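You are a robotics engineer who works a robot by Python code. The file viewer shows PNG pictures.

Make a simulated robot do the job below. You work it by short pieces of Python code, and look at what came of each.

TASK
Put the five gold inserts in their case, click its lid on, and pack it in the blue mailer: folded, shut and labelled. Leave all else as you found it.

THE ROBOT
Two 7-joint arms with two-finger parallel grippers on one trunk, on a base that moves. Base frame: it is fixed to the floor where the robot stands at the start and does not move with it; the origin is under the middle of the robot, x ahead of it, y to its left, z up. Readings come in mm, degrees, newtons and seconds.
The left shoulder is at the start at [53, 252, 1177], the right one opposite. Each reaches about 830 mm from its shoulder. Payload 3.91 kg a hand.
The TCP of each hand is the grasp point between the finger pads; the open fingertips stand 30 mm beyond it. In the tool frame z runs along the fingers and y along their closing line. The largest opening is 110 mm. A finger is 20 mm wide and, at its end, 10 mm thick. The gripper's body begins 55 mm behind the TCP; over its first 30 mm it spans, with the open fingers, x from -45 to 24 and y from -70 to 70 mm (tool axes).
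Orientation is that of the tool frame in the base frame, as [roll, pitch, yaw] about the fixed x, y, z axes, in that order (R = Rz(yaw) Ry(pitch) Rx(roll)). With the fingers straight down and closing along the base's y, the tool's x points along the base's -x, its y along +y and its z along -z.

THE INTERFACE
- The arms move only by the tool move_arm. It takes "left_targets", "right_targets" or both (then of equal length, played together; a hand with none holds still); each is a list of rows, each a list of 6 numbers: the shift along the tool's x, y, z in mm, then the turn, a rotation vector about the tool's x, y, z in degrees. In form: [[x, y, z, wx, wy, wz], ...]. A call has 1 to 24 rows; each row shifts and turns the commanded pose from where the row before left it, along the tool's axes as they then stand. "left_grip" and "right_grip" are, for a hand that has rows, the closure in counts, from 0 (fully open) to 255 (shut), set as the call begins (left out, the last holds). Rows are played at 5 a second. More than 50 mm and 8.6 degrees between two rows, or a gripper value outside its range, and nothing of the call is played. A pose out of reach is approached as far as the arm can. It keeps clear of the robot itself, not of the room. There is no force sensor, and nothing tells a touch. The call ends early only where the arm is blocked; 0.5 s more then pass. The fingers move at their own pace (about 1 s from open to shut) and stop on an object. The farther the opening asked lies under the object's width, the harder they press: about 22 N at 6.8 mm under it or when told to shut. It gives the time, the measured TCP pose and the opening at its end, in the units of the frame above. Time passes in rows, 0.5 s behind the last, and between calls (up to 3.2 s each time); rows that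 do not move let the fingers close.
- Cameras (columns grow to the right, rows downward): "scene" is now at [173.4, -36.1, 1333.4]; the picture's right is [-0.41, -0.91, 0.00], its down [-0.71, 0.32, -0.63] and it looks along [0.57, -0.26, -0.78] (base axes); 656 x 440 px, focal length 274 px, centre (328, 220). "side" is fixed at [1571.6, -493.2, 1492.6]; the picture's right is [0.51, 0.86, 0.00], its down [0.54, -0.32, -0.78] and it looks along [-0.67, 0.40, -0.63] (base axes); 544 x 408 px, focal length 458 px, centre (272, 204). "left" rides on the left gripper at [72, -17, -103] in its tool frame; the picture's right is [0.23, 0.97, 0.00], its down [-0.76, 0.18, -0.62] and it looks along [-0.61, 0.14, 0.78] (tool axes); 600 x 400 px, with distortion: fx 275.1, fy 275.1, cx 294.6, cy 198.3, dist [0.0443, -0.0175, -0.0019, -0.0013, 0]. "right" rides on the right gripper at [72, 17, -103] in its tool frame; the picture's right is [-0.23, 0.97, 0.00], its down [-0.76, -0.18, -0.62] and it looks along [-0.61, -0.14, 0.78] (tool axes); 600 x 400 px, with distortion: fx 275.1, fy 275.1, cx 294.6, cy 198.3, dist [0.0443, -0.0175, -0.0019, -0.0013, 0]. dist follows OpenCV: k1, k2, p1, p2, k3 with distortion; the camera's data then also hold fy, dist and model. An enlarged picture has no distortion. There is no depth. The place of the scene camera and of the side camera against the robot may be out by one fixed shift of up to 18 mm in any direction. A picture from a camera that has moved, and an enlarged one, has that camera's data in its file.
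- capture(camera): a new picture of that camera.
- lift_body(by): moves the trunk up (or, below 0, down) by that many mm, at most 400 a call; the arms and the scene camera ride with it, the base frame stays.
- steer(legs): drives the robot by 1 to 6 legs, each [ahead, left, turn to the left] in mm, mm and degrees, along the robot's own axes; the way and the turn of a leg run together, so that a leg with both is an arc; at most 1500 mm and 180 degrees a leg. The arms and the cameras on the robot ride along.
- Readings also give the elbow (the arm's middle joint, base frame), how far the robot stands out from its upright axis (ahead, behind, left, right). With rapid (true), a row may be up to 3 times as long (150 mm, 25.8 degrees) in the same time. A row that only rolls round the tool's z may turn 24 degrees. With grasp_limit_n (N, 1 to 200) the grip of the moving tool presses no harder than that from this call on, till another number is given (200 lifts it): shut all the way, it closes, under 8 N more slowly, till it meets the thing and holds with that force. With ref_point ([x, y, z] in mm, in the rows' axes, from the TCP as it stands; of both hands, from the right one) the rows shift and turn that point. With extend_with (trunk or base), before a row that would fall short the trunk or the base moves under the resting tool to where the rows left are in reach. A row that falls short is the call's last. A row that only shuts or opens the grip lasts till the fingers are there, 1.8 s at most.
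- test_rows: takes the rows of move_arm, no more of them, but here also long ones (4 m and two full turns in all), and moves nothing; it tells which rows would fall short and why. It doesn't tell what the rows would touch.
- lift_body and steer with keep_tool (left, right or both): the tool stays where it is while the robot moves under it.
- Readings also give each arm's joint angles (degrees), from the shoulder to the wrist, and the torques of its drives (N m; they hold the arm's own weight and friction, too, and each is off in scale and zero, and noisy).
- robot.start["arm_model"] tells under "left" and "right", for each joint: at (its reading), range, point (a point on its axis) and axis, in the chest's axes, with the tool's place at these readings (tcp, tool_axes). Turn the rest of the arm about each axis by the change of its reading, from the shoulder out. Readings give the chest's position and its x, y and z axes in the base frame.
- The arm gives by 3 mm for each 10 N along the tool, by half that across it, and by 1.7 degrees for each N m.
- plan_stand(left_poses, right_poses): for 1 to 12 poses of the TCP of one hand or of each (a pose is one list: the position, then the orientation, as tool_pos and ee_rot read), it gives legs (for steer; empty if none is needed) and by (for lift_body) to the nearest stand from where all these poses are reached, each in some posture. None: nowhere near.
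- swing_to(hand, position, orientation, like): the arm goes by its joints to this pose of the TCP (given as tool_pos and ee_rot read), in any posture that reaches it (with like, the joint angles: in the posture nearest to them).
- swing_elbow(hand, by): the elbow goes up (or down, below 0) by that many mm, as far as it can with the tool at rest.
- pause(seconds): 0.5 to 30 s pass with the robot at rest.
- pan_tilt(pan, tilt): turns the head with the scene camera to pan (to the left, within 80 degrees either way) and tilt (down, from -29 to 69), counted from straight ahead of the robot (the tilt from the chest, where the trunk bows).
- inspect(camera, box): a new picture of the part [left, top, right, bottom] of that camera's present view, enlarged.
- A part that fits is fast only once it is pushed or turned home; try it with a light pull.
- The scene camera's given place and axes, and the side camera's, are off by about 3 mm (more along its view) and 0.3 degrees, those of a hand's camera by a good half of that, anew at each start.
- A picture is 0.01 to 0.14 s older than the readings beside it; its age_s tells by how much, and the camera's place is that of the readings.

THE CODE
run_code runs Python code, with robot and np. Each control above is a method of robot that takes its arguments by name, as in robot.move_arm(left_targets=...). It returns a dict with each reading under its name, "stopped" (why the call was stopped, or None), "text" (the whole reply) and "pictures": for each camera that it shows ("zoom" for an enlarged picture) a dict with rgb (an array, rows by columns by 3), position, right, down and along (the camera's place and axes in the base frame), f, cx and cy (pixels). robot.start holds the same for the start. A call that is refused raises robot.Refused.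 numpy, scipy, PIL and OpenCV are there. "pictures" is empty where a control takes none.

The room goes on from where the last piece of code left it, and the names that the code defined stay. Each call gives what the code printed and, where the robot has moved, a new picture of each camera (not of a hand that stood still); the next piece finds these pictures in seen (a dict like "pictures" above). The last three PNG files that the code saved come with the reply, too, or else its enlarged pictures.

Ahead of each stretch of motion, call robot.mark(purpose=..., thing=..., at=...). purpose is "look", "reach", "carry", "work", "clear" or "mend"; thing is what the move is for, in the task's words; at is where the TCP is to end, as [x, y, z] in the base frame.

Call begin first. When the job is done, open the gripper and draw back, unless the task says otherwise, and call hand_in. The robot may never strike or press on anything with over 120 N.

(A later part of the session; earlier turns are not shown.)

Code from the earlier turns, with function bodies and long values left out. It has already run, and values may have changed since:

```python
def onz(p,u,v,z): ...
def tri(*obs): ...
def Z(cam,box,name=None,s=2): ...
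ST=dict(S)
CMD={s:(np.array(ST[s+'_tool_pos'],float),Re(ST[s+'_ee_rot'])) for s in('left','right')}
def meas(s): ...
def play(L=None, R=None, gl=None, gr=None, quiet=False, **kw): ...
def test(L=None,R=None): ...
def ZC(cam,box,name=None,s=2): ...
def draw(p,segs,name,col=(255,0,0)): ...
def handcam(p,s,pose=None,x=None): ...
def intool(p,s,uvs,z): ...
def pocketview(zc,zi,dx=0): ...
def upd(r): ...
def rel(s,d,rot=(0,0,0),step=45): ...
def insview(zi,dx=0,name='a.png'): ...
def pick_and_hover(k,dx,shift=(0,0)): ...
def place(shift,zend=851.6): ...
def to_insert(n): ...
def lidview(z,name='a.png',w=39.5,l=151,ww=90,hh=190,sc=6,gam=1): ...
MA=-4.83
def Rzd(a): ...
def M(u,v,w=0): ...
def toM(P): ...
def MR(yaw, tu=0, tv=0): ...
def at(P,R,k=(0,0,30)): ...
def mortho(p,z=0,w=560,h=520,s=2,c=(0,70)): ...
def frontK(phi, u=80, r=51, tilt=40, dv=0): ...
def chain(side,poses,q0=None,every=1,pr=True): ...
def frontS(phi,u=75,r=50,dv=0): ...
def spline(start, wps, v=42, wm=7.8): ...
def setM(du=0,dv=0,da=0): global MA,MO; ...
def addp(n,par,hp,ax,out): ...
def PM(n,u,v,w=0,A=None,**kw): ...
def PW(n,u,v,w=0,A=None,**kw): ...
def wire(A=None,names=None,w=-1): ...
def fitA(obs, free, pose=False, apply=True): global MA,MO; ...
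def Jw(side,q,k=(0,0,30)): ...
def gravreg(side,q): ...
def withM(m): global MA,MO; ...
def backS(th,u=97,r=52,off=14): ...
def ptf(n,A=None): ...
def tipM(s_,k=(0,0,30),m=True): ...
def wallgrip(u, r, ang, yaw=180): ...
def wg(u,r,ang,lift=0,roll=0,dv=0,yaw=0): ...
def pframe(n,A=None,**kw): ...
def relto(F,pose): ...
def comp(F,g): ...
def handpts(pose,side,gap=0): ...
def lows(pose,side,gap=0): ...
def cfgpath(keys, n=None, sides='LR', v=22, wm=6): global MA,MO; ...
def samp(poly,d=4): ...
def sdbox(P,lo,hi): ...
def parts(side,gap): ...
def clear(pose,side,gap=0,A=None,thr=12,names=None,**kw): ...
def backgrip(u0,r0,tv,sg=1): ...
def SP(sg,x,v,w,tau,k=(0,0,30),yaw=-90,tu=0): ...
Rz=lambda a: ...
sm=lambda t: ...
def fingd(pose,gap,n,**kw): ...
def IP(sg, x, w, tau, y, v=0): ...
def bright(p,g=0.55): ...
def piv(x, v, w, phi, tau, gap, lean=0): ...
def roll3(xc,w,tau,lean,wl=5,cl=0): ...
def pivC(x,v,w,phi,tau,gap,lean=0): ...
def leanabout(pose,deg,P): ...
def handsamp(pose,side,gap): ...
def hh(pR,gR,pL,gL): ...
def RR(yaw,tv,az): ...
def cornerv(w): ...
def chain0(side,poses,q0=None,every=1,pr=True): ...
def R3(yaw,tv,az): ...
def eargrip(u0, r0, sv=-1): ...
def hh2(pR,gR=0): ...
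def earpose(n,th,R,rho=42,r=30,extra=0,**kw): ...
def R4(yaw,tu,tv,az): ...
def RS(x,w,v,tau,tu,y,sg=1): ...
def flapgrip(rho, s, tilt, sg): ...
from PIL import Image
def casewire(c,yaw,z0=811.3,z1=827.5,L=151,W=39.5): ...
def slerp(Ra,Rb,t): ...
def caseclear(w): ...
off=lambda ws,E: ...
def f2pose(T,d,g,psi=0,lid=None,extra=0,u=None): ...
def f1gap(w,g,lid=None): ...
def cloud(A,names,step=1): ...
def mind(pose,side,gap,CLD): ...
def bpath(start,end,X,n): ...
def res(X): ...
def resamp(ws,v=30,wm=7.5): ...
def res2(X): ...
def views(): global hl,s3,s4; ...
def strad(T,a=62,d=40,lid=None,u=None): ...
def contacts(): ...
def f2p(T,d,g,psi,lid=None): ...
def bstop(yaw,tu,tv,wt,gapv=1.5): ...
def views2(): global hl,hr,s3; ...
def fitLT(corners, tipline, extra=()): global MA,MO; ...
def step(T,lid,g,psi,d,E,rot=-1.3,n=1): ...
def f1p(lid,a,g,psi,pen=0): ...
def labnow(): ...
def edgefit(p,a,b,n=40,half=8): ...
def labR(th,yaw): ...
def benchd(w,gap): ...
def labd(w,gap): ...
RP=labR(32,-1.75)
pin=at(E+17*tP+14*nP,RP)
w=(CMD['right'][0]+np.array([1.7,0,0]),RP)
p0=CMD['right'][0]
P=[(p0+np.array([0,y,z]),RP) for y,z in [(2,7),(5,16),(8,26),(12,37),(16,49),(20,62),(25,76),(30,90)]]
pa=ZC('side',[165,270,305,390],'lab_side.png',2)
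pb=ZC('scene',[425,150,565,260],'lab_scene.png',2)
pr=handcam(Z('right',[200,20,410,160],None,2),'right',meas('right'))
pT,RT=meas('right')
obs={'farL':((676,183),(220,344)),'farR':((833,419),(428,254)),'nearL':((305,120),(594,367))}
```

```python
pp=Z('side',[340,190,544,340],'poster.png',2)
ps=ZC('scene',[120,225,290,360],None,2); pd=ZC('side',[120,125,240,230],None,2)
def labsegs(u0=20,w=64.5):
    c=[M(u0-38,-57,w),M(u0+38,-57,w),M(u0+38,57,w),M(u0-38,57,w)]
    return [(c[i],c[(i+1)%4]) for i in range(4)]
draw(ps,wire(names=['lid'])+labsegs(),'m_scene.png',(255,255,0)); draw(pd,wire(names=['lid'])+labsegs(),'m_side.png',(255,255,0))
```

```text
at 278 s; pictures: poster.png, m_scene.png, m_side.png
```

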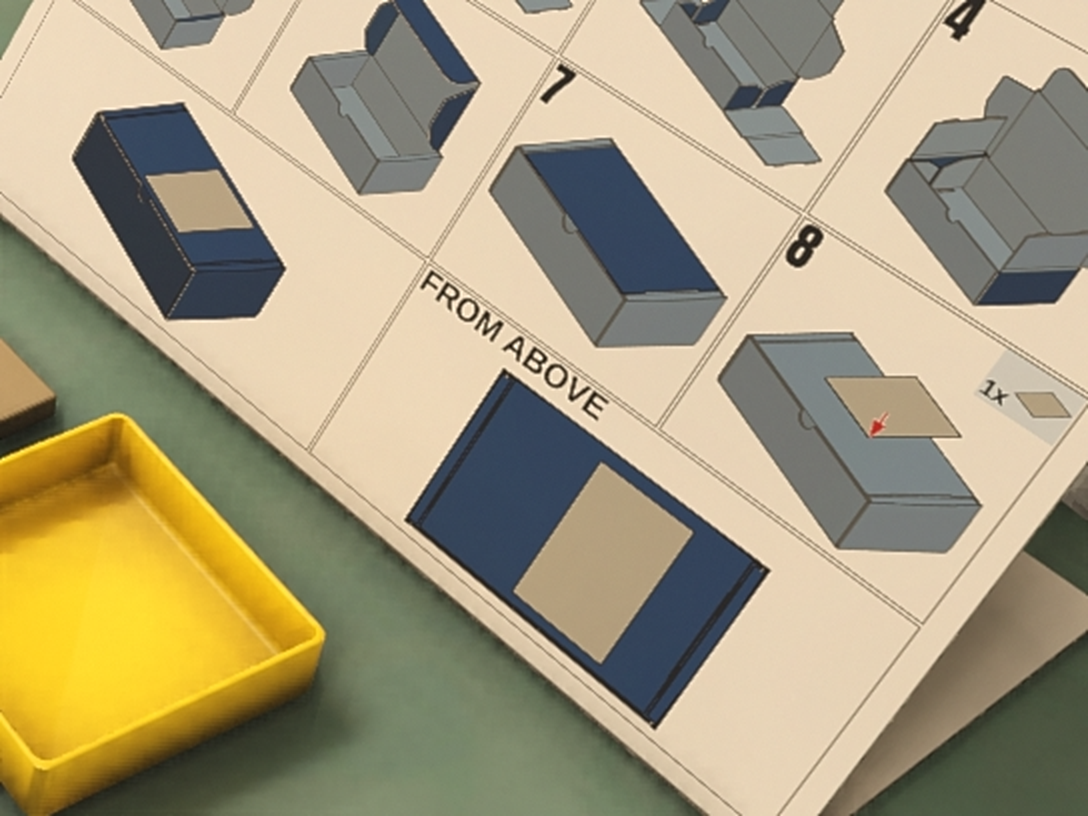

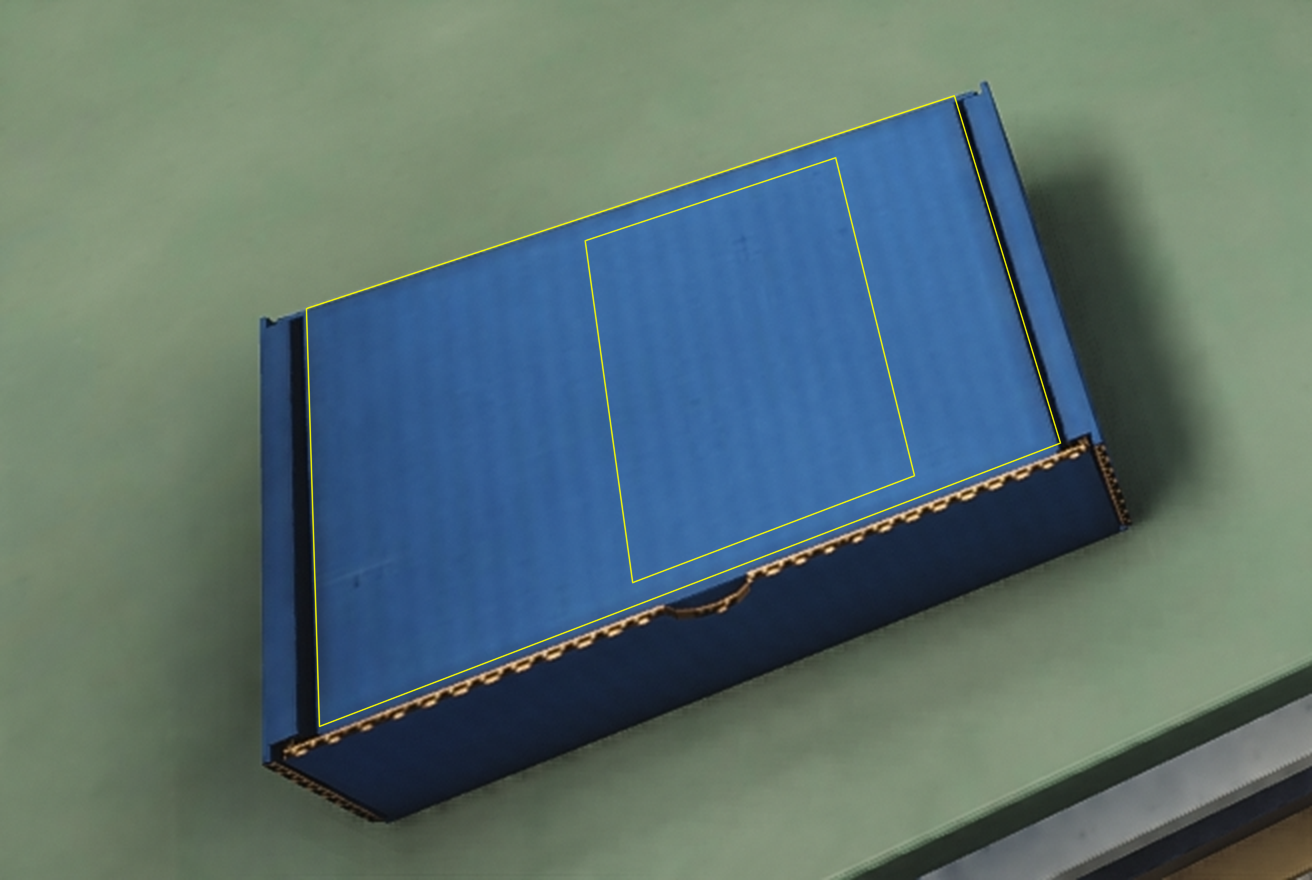

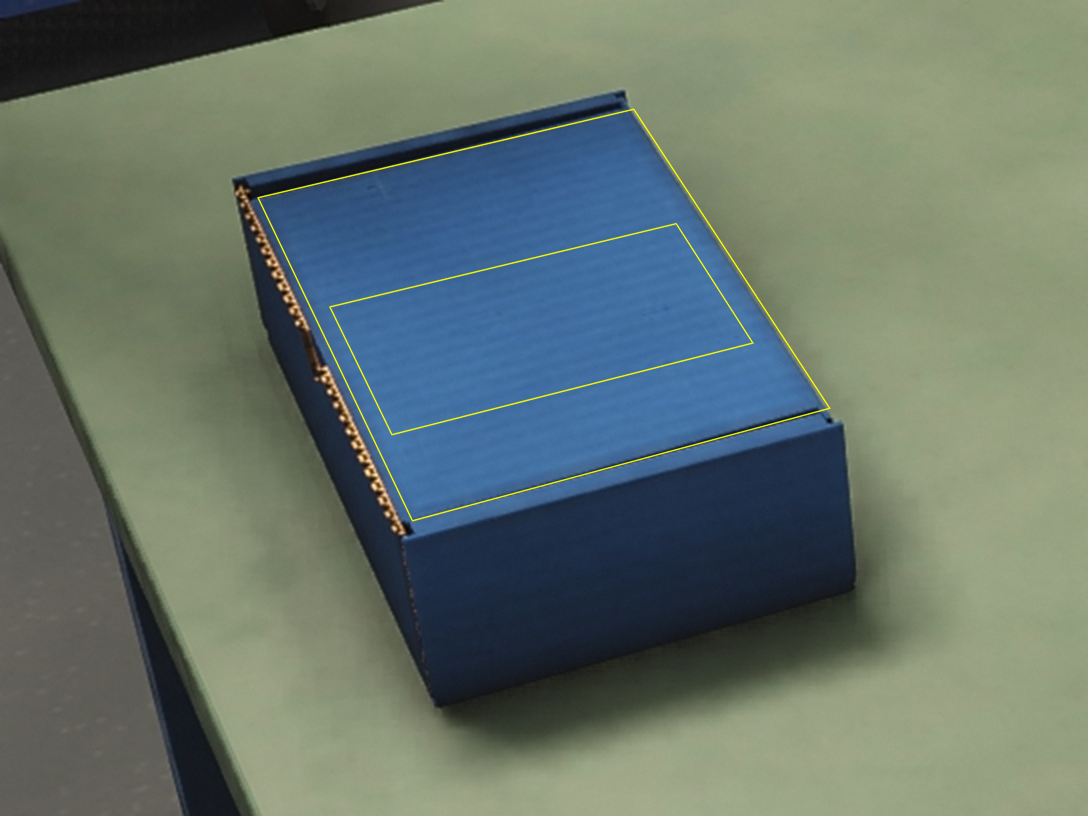

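```python
import cv2
# outer size of the real box from the scene picture
for uv in [(261,317),(987,82),(1100,442),(264,764)]: print(np.round(toM(onz(ps,*uv,802.5+66)),1))
H=cv2.getPerspectiveTransform(np.float32([(505,370),(770,570),(654,729),(406,519)]),np.float32([(-109,68),(109,68),(109,-68),(-109,-68)]))
print(cv2.perspectiveTransform(np.float32([[(599,462),(692,532),(602,665),(513,591)]]),H).round(1))
print('poster foot',onz(seen['scene'],302,175,802),onz(seen['scene'],413,132,802))
KF=np.array([0.6,14.4,121.7])
RH=labR(32,MA+0.3-0.15)
hov=at(M(20,56.7,77),RH,KF); print(hov[0],toM(hov[0]))
hovC=(hov[0]-np.array([1.5,0.5,1.2]),RH)
wps=[at([1150,-265,985],labR(34,2)),at([1010,-190,985],labR(35,5)),at([820,-190,980],labR(34,2)),(hovC[0]+np.array([15,0,28.]),RH),hovC]
PC=spline(CMD['right'],wps,v=40); print(len(PC),test(R=PC))
chain0('right',PC,every=2)
for w in PC[::2]: print(np.round(w[0]+w[1]@KF))
```

```text
[-108.3   66.6   66. ]
[109.1  65.5  66. ]
[108.4 -68.7  66. ]
[-108.5  -68.8   66. ]
[[[-18.6  56. ]
  [ 56.8  56.5]
  [ 59.3 -56.9]
  [-16.9 -57.3]]]
poster foot [951.3  35.2 802. ] [1370.8   48.4  802. ]
[ 662.1 -253.   956.2] [ 19.7 -38.9 153.7]
16 every row is in reach
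0 [ 84. 112. -87. 137.  19. -22. -18.] 0.0 elbow [1248. -765. 1227.] wrist [1166. -497. 1099.]
2 [ 80.  99. -76. 135.  29. -34. -25.] 0.0 elbow [1267. -696. 1196.] wrist [1127. -436. 1108.]
4 [ 82.  84. -73. 135.  29. -48. -25.] 0.0 elbow [1267. -626. 1156.] wrist [1067. -396. 1110.]
6 [ 83.  70. -73. 136.  26. -62. -21.] 0.0 elbow [1247. -554. 1118.] wrist [ 996. -376. 1109.]
8 [ 84.  55. -74. 136.  20. -78. -16.] 0.0 elbow [1205. -484. 1083.] wrist [ 919. -371. 1107.]
10 [ 84.  39. -77. 134.  15. -92. -12.] 0.0 elbow [1140. -425. 1054.] wrist [ 839. -376. 1102.]
12 [  84.   23.  -81.  129.    9. -104.   -8.] 0.0 elbow [1060. -384. 1033.] wrist [ 758. -390. 1095.]
14 [  83.    8.  -85.  120.    3. -112.   -3.] 0.0 elbow [ 976. -369. 1016.] wrist [ 677. -409. 1079.]
15 [  81.    3.  -88.  114.    1. -112.   -1.] 0.0 elbow [ 947. -372. 1005.] wrist [ 646. -414. 1056.]
[1168. -242.  918.]
[1117. -186.  921.]
[1051. -148.  921.]
[ 978. -128.  920.]
[ 905. -123.  919.]
[ 832. -126.  916.]
[ 763. -137.  912.]
[ 697. -154.  900.]
at 278 s; pictures: scene, side
```

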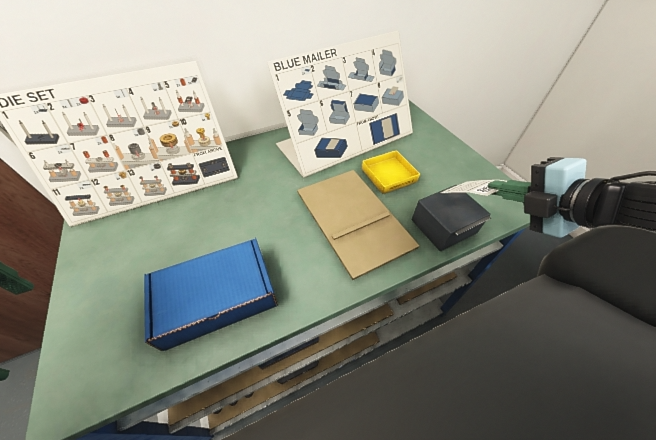

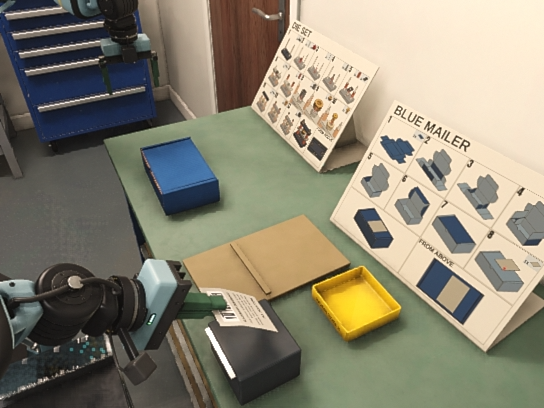

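```python
RH=labR(32,MA-0.1)
hov=at(M(20,55.5,77),RH,KF)
hovC=(hov[0]-np.array([1.5,0.5,1.2]),RH)
wps=[at([1150,-265,985],labR(34,2)),at([1010,-190,985],labR(35,5)),at([820,-190,982],labR(34,2)),(hovC[0]+np.array([20,0,32.]),RH),(hovC[0]+np.array([1,0,7.]),RH)]
PC=spline(CMD['right'],wps,v=40)+[hovC]
print(len(PC),test(R=PC))
robot.mark(purpose='carry',thing='label',at=[float(x) for x in hov[0]])
r=play(R=PC)
ps=ZC('scene',[130,205,320,350],'m_scene.png',2); pd=ZC('side',[110,115,240,225],'m_side.png',2)
```

```text
16 every row is in reach
right pos [ 662.9 -253.2  958.4] rot [-121.8    0.    -5.4] gap 0.3 | err [2.8 1.4 3.4] [ 0.2 -0.   0.2] q [  82.    4.  -88.  115.    2. -112.   -0.]
at 282 s; pictures: scene, right, side, m_scene.png, m_side.png
```

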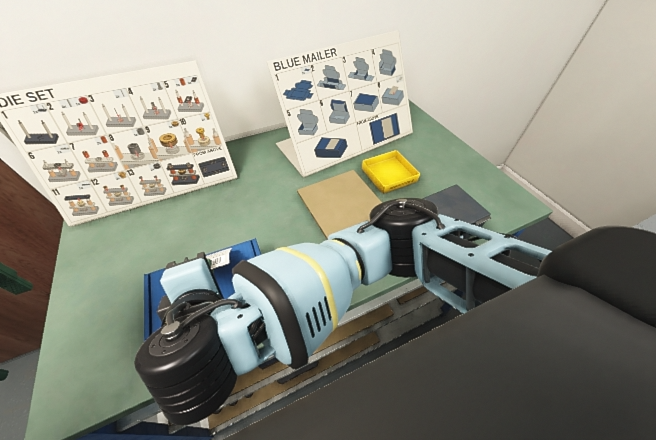

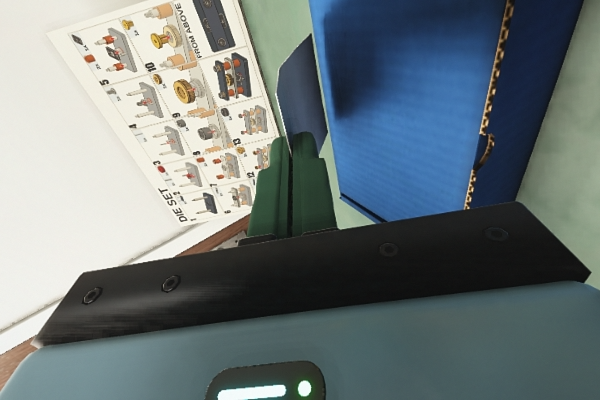

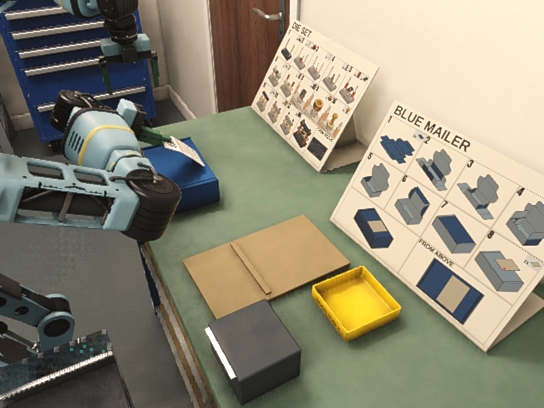

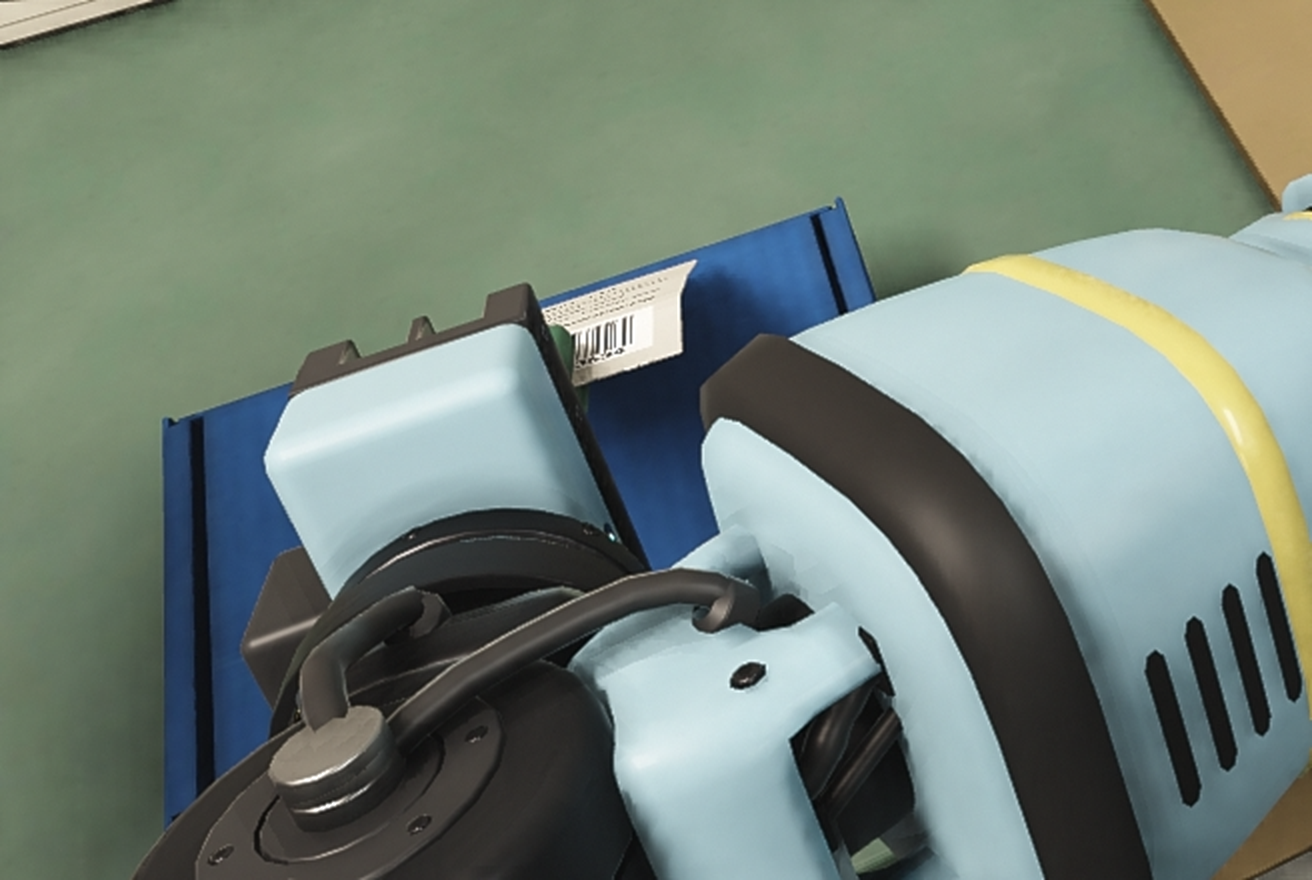

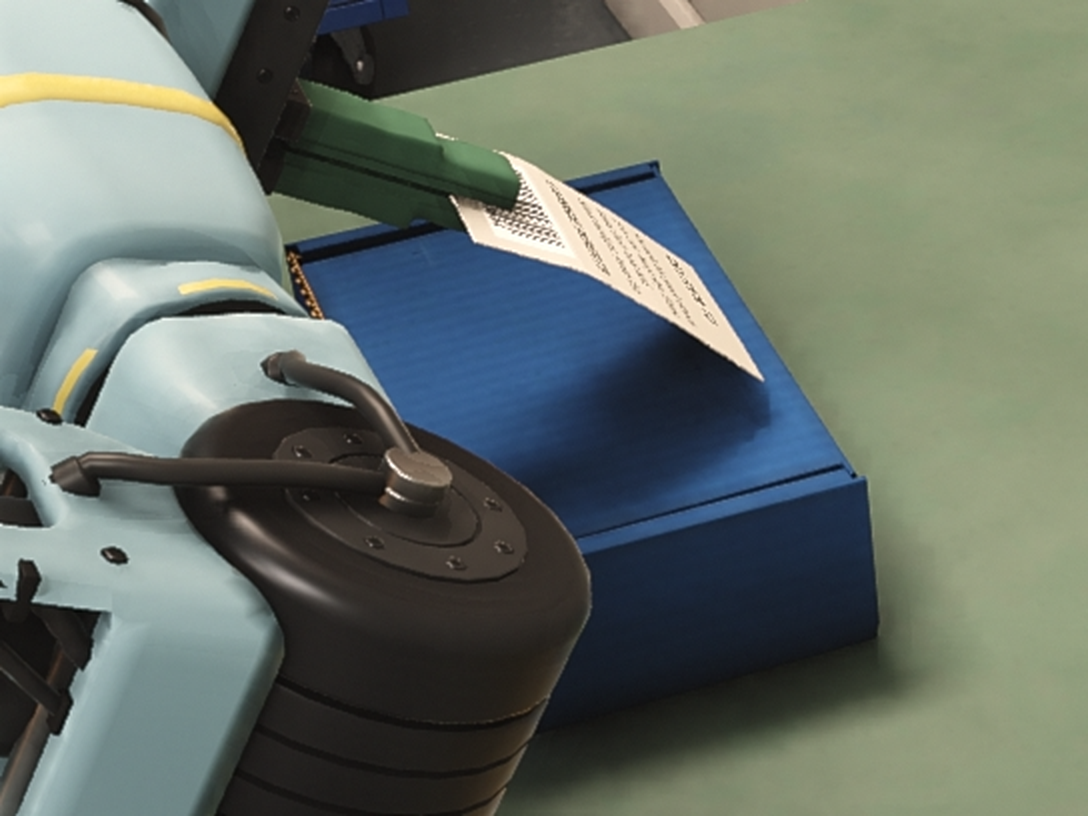

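```python
pT,RT=meas('right')
for k,(a,b) in {'farR':((697,260),(764,381)),'nearR':((682,352),(473,242)),'boxBR':((842,198),(866,478)),'boxBL':((163,418),(657,161))}.items():
    X,e=tri((ps,*a),(pd,*b)); print(k,np.round(toM(X),1),e,'tool',np.round((X-pT)@RT,1))
print('pred',toM(pT+RT@np.array([38.4,14.2,121.5])),toM(pT+RT@np.array([-37.2,14.6,121.9])))
print('farL',toM(onz(pd,691,266,802.5+79)))
print(ST['right_elbow'] if 'right_elbow' in ST else [k for k in ST])
print(meas('left'),CMD['left'])
```

```text
farR [59.2 52.3 74.8] [0.4, 0.4] tool [ 38.8  20.8 120.3]
nearR [ 59.6 -32.7 149.8] [0.4, 0.4] tool [39.1  1.8  8.6]
boxBR [109.1  67.7  63.3] [0.3, 0.3] tool [ 88.8  22.5 139.4]
boxBL [-109.7   68.3   62.9] [0.4, 0.4] tool [-130.1   22.4  140.3]
pred [58.8 56.8 79.8] [-16.8  56.8  79.3]
farL [-10.5  50.5  79. ]
[947.0, -370.7, 1007.8]
(array([ 429.6, -231.4, 1008.5]), array([[-1. ,  0.1, -0. ],
       [ 0.1,  1. , -0. ],
       [ 0. , -0. , -1. ]])) (array([ 427.3, -231.3, 1007.5]), array([[-1. ,  0.1,  0. ],
       [ 0.1,  1. ,  0. ],
       [-0. ,  0. , -1. ]]))
at 282 s; pictures: none, as the robot has not moved
```

```python
D=M(59.6,-32.7,149.8)-(CMD['right'][0]+CMD['right'][1]@np.array([39.1,0,9.7])); print('cam-cmd',D)
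# lid in the cameras' frame: 63 at the back, 61.5 at v=-35
Fc=np.array([19.7,57.0,63.3]); yawL=MA-0.15
def layp(phi,th,c):
    T=Fc+np.array([0,-c*np.cos(np.radians(phi)),c*np.sin(np.radians(phi))]); R=labR(th,yawL)
    p,_=at(M(*T),R,(1.0,0,30)); return (p-D,R)
l0=layp(44,32,92.3)
PR=[(l0[0]+np.array([0,0,5.]),l0[1]),l0]+[layp(*a) for a in [(40,31.5,92.8),(35,30.5,93.1),(29,28.5,93.3),(23,25.5,93.3),(17,22,93.2),(12,18.5,93.1),(8.3,16,93.0),(5.8,15,92.9)]]
for w in PR: print(np.round(toM(w[0]+D+w[1]@np.array([0,0,30])),1),clear((w[0]+D+np.array([0,0,2]),w[1]),'right',0,thr=6))
RLp=MR(90); EL=np.array([2,1,-1.])
hl=at(M(19.7,43,82),RLp); hlC=(hl[0]-EL,RLp)
wl=[at(M(-170,40,172),MR(150)),at(M(-40,60,150),MR(105)),at(M(19,48,120),MR(90)),hlC]
PL=spline(CMD['left'],wl,v=36); print(len(PL))
PRr=PR+[PR[-1]]*(len(PL)-len(PR))
for a,b in zip(PRr,PL): print(np.round(toM(b[0]+b[1]@np.array([0,0,30]))),hh(a,0,b,60))
print(test(L=PL,R=PRr))
chain0('left',PL,every=4); chain0('right',PR,every=4)
```

```text
cam-cmd [ 2.7 -0.4  2.4]
[ 18.7  -9.4 132.4] {}
[ 18.7  -9.4 127.4] {}
[ 18.7 -14.1 123. ] {}
[ 18.7 -19.3 116.7] {}
[ 18.7 -24.6 108.5] {}
[ 18.7 -28.9  99.8] {}
[ 18.7 -32.1  90.5] {}
[ 18.7 -34.1  82.7] {}
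[ 18.7 -35.   76.7] {}
[ 18.7 -35.4  72.7] {'sh+:front': 4.3, 'tip+:lid': 2.8}
13
[-204.  -21.  174.] ('body', 155.8)
[-191.   -3.  173.] ('body', 146.9)
[-177.   12.  171.] ('body', 140.3)
[-162.   25.  170.] ('body', 136.4)
[-145.   36.  167.] ('body', 135.7)
[-127.   45.  165.] ('body', 137.1)
[-106.   50.  161.] ('tip-', 136.5)
[-85.  53. 157.] ('tip-', 127.6)
[-63.  55. 153.] ('tip-', 119.0)
[-39.  56. 146.] ('tip-', 110.6)
[-14.  55. 137.] ('tip-', 99.6)
[ 11.  48. 115.] ('tip-', 81.6)
[18. 42. 83.] ('tip-', 67.1)
every row is in reach
0 [ 128.   55. -106.  112.   97.  -83.  -43.] 0.0 elbow [ 192. -393. 1228.] wrist [ 441. -214. 1197.]
4 [ 124.   41. -104.   99.   98.  -82.  -73.] 0.0 elbow [ 256. -340. 1227.] wrist [ 505. -162. 1190.]
8 [ 121.   28. -103.   91.   97.  -81.  -97.] 0.0 elbow [ 325. -306. 1217.] wrist [ 589. -152. 1175.]
12 [ 114.   17. -104.   86.   92.  -76. -112.] 0.0 elbow [ 391. -288. 1179.] wrist [ 668. -172. 1105.]
0 [  81.    3.  -89.  113.    1. -110.    0.] 0.0 elbow [ 947. -371. 1007.] wrist [ 643. -409. 1049.]
4 [  79.    3.  -95.  112.   -5. -111.    4.] 0.0 elbow [ 945. -380.  994.] wrist [ 641. -431. 1014.]
8 [  77.    2. -107.  106.  -20. -111.   11.] 0.0 elbow [ 936. -391.  978.] wrist [ 638. -459.  937.]
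9 [  77.    1. -107.  105.  -21. -111.   12.] 0.0 elbow [ 935. -392.  977.] wrist [ 638. -461.  930.]
at 282 s; pictures: scene, side
```

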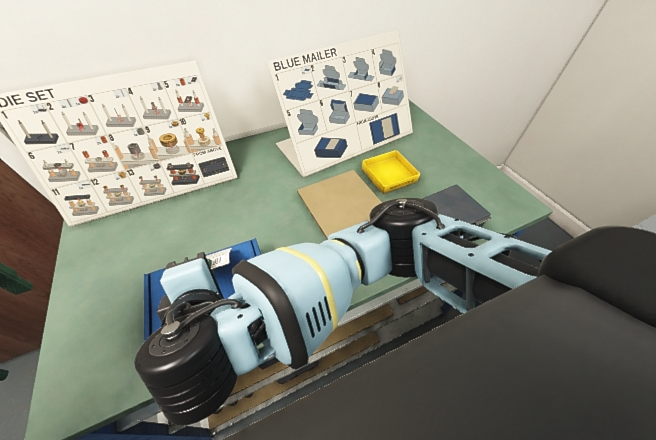

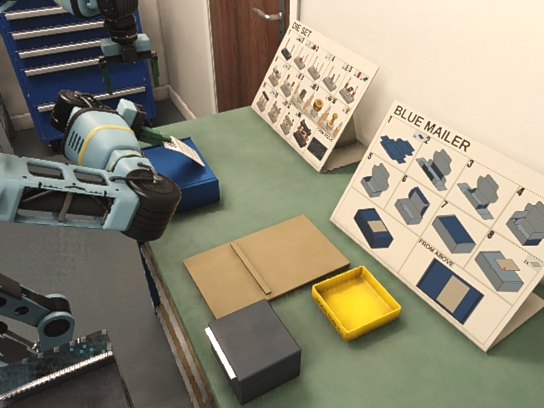

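```python
PL2=PL[:-1]+[(hlC[0]+np.array([-1,1,10.]),RLp),hlC]
robot.mark(purpose='carry',thing='label',at=[float(x) for x in PR[-1][0]+D])
r=play(L=PL2,R=PR,gl=44)
ps=ZC('scene',[130,205,320,350],None,2); pd=ZC('side',[110,115,240,225],'m_side.png',2)
pl=handcam(Z('left',[100,0,500,266],None,2),'left',meas('left')); Image.fromarray(pl['rgb']).save('m_l.png')
pr=handcam(Z('right',[180,0,480,200],None,2),'right',meas('right')); Image.fromarray(pr['rgb']).save('m_r.png')
```

```text
left pos [ 668.  -171.2  913. ] rot [-179.1    0.6   84.7] gap 43.2 | err [ 0.1  1.3 -2.5] [-0.5  1.   0.2] q [ 113.   16. -103.   84.   92.  -78. -113.]
right pos [ 657.2 -275.9  881.9] rot [-105.2    0.1   -5.3] gap 0.3 | err [1.2 2.  1.4] [-0.2  0.1  0.3] q [  77.    2. -107.  106.  -21. -111.   12.]
at 285 s; pictures: scene, right, left, side, m_side.png, m_l.png, m_r.png
```

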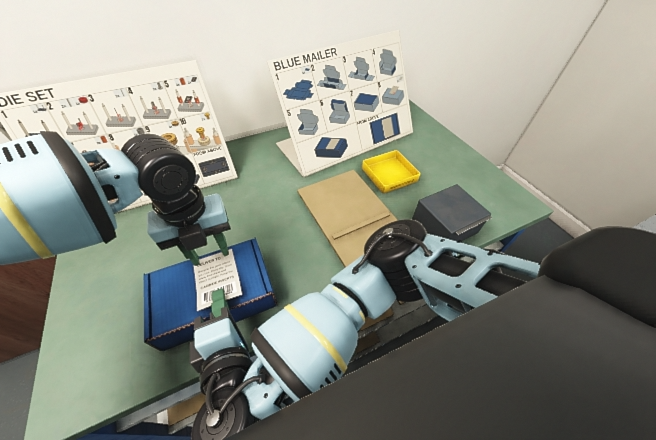

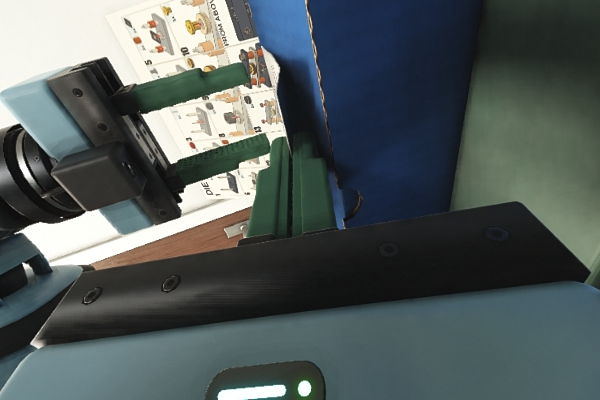

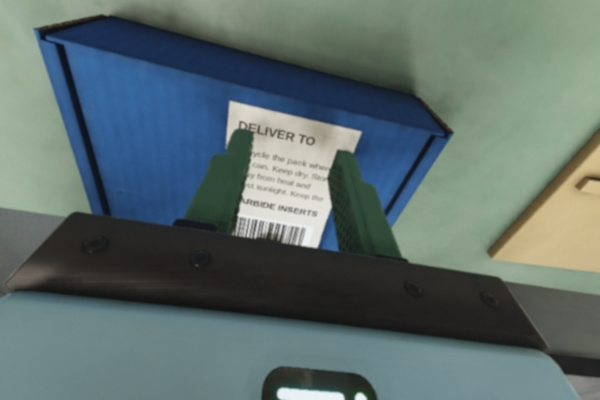

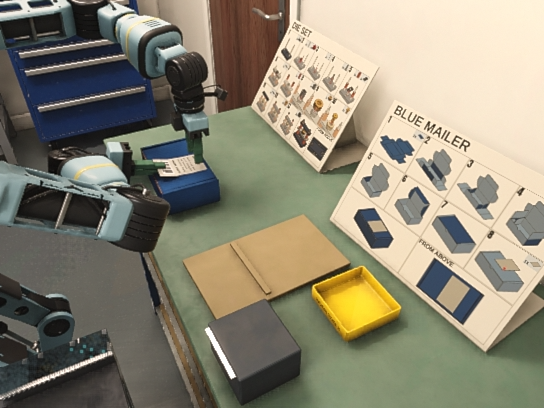

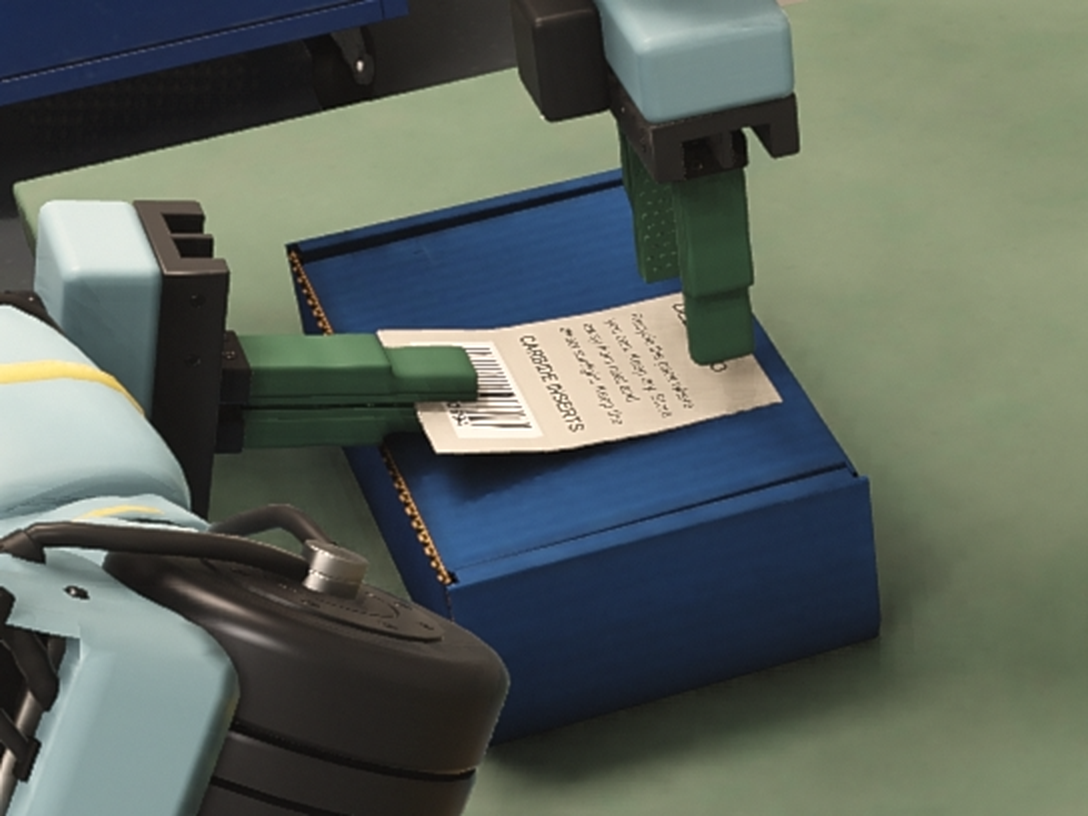

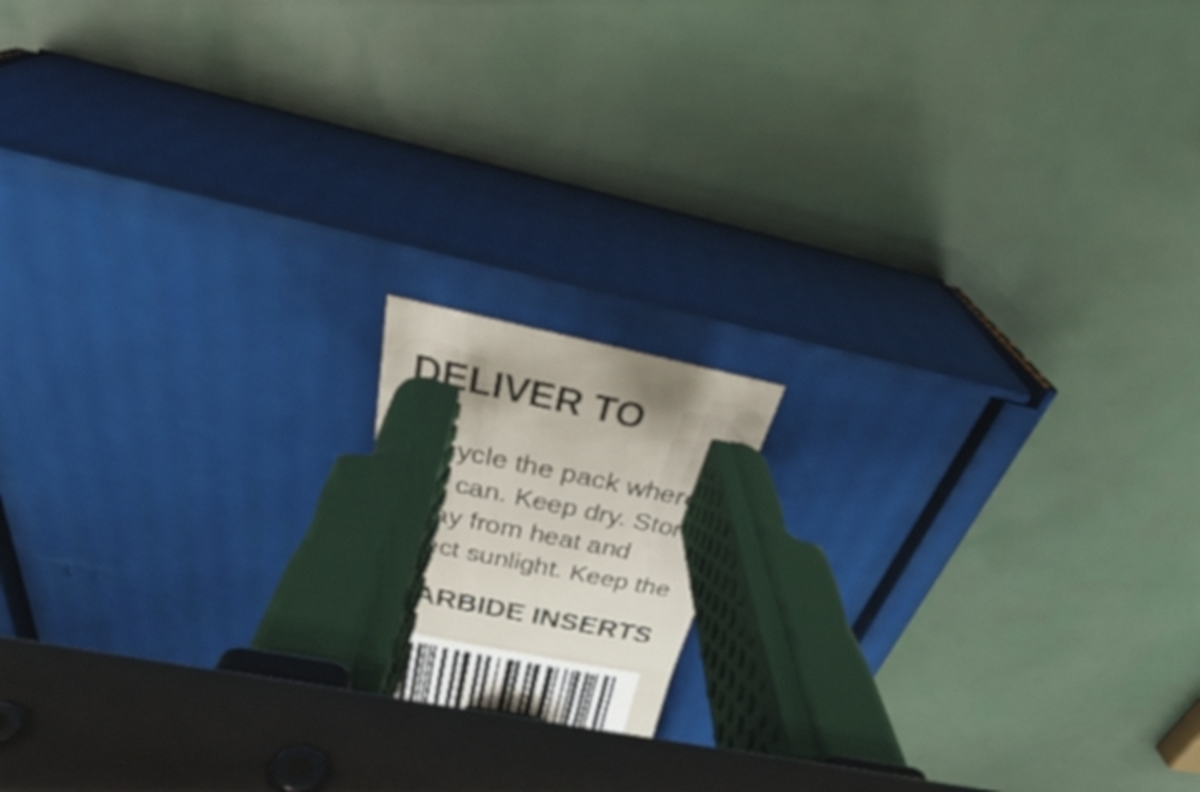

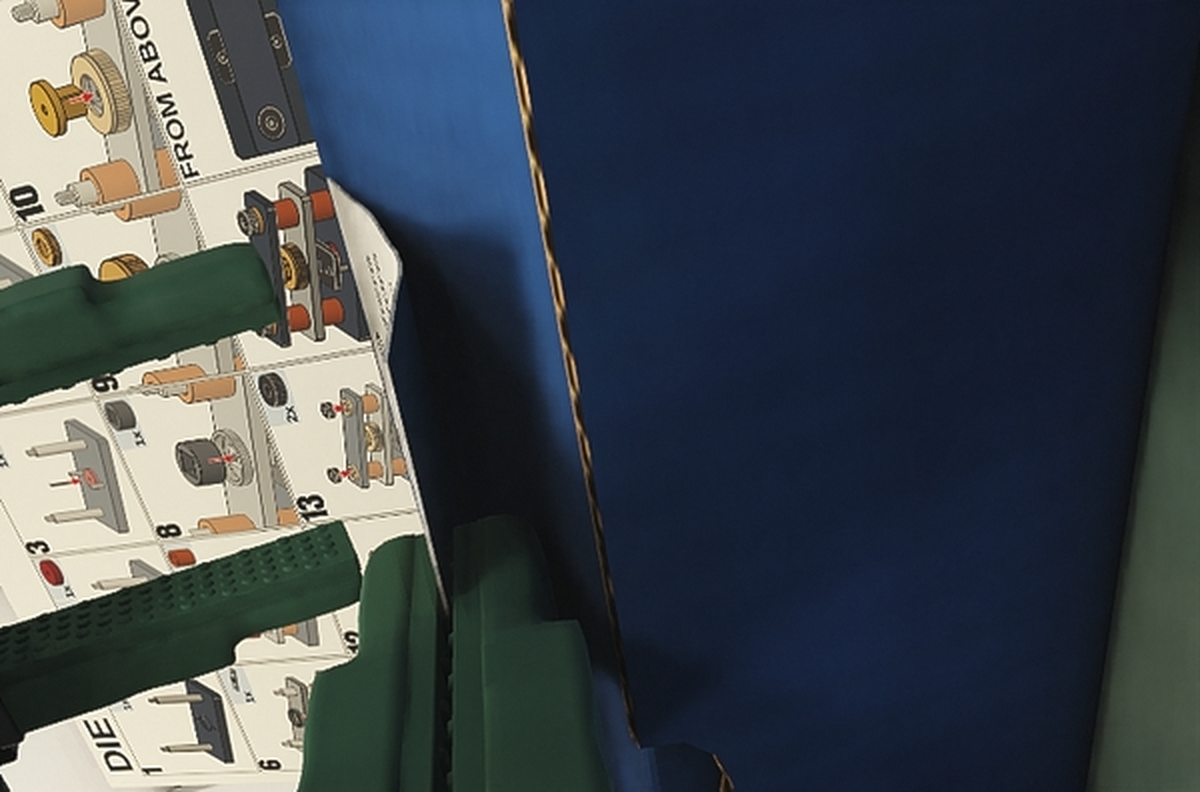

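```python
ps=ZC('scene',[135,225,290,355],None,2)
Image.fromarray(ps['rgb']).save('m_scene.png')
draw(pd,labsegs(19.7,63),'m_side.png',(255,0,0))
draw(ps,labsegs(19.7,63),'m_scene2.png',(255,0,0))
for uv in [(387,295),(786,386),(1055,391)]: print(np.round(toM(onz(pl,*uv,802.5+65)),1))
```

```text
[-21.5  58.4  65. ]
[54.  58.7 65. ]
[103.7  69.8  65. ]
at 285 s; pictures: m_scene.png, m_side.png, m_scene2.png
```

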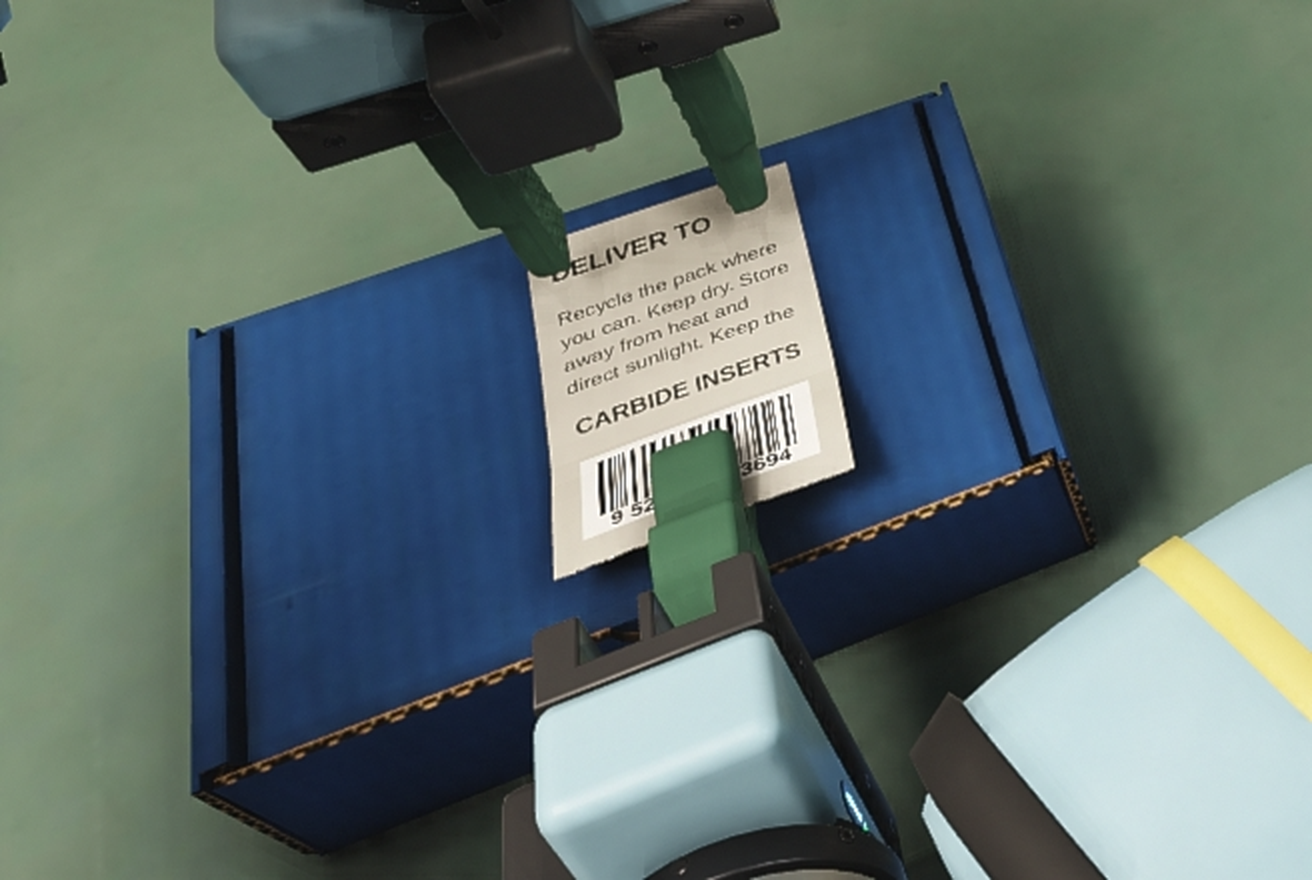

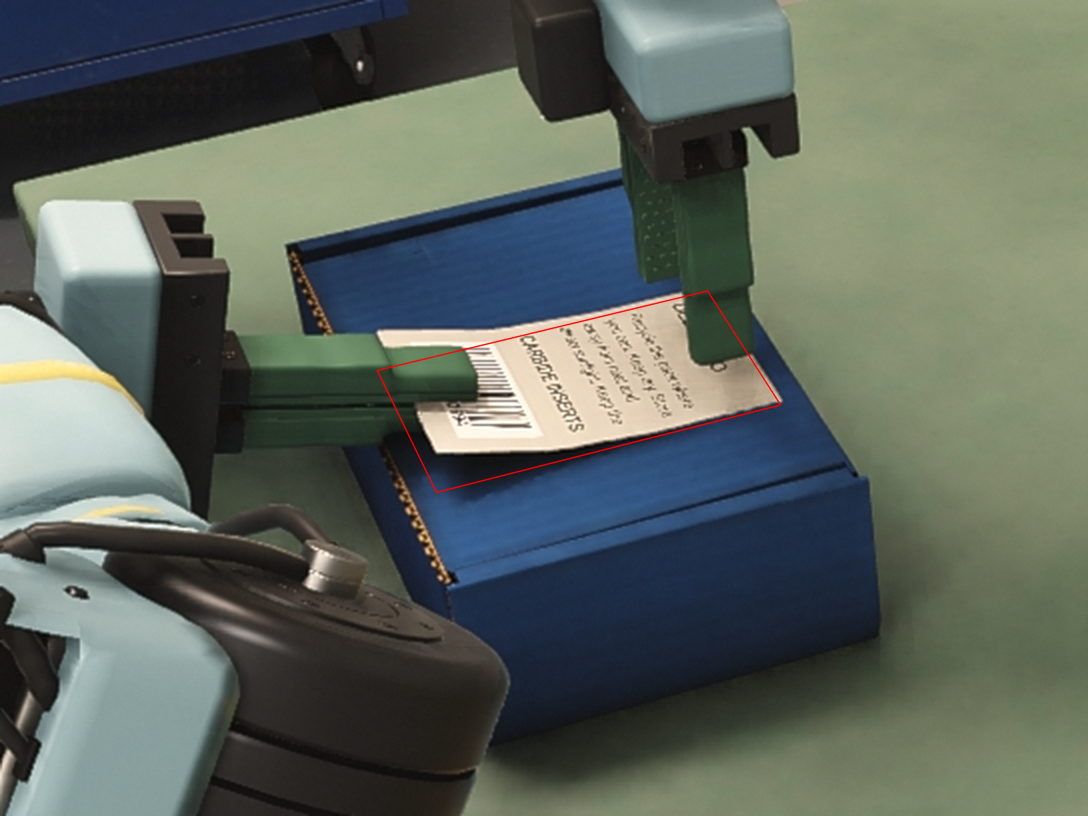

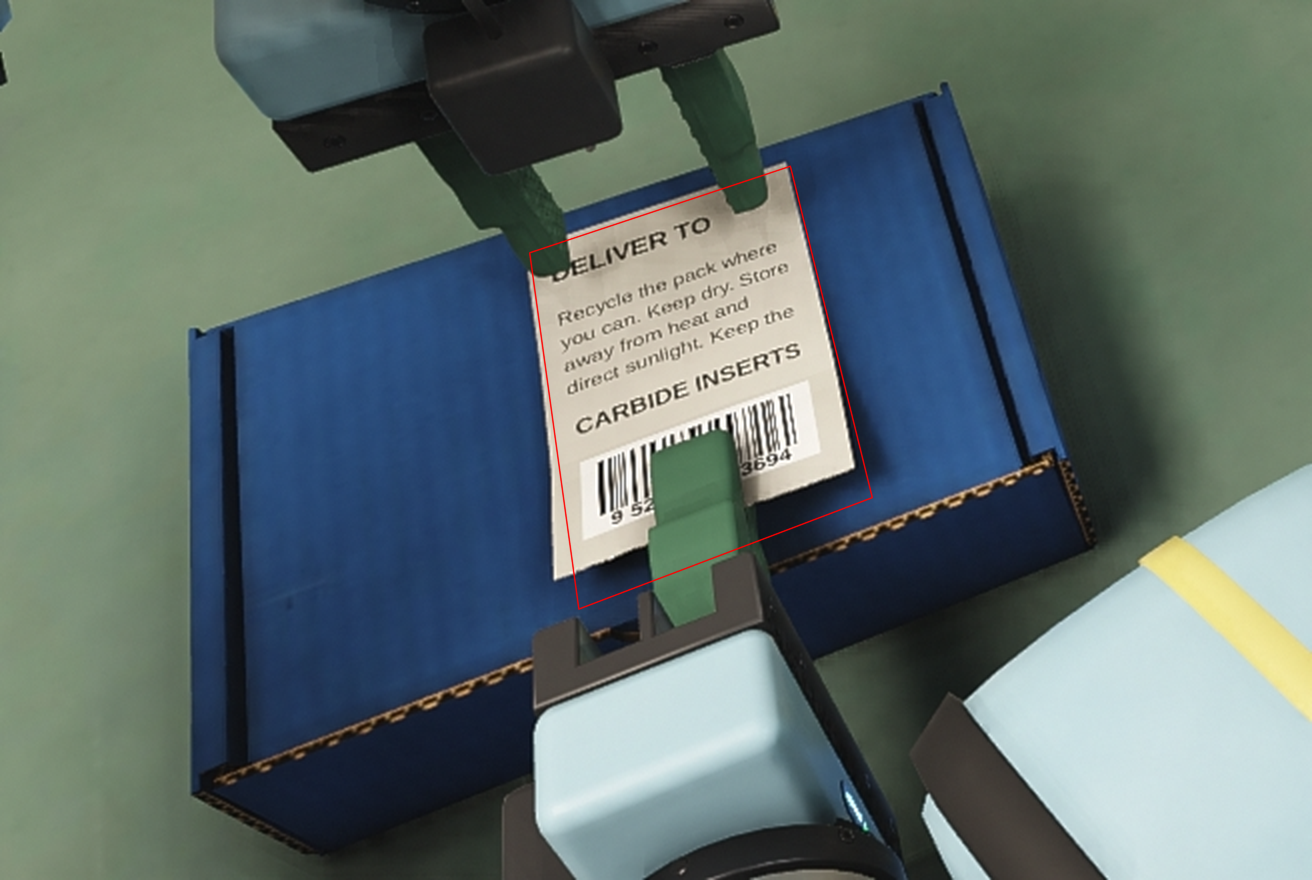

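```python
pm,Rm=meas('left'); tipm=toM(pm+Rm@np.array([0,0,30])); print('tips now',tipm)
dL=M(17,46,64.4)-M(*tipm); c0=CMD['left'][0]
tp=c0+dL  # commanded pose at touch
robot.mark(purpose='work',thing='label',at=[float(x) for x in pm+dL])
r=play(L=[(tp+np.array([0,0,5.]),RLp),(tp+np.array([0,0,0.]),RLp),(tp+np.array([0,0,-2.5]),RLp)])
pm,Rm=meas('left'); print('tips',toM(pm+Rm@np.array([0,0,30])))
p0,R0=CMD['right']; t=R0[:,2]
robot.mark(purpose='clear',thing='label',at=[float(x) for x in p0-38*t])
r=play(R=[(p0+np.array([0,0,1.]),R0),(p0-12*t+np.array([0,0,1.]),R0),(p0-26*t,R0),(p0-38*t,R0)],gr=5.5)
ps=ZC('scene',[135,225,290,355],'m_scene.png',2); pd=ZC('side',[130,130,230,215],'m_side.png',2)
pr=handcam(Z('right',[180,0,480,200],None,2),'right',meas('right')); Image.fromarray(pr['rgb']).save('m_r.png')
```

```text
tips now [17.3 42.8 80.5]
left pos [ 669.4 -167.4  896.3] rot [-179.2    0.6   84.7] gap 43.3 | err [ 1.4  1.8 -0.6] [-0.5  0.9  0.2] q [ 111.   15. -104.   83.   91.  -77. -114.]
tips [18.4 46.7 63.8]
right pos [ 654.6 -314.   892.9] rot [-105.1    0.1   -5.5] gap 6.4 | err [2.2 0.4 2.5] [-0.1  0.1  0.1] q [  70.    2. -105.  111.  -29. -115.    4.]
at 288 s; pictures: scene, right, left, side, m_scene.png, m_side.png, m_r.png
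```

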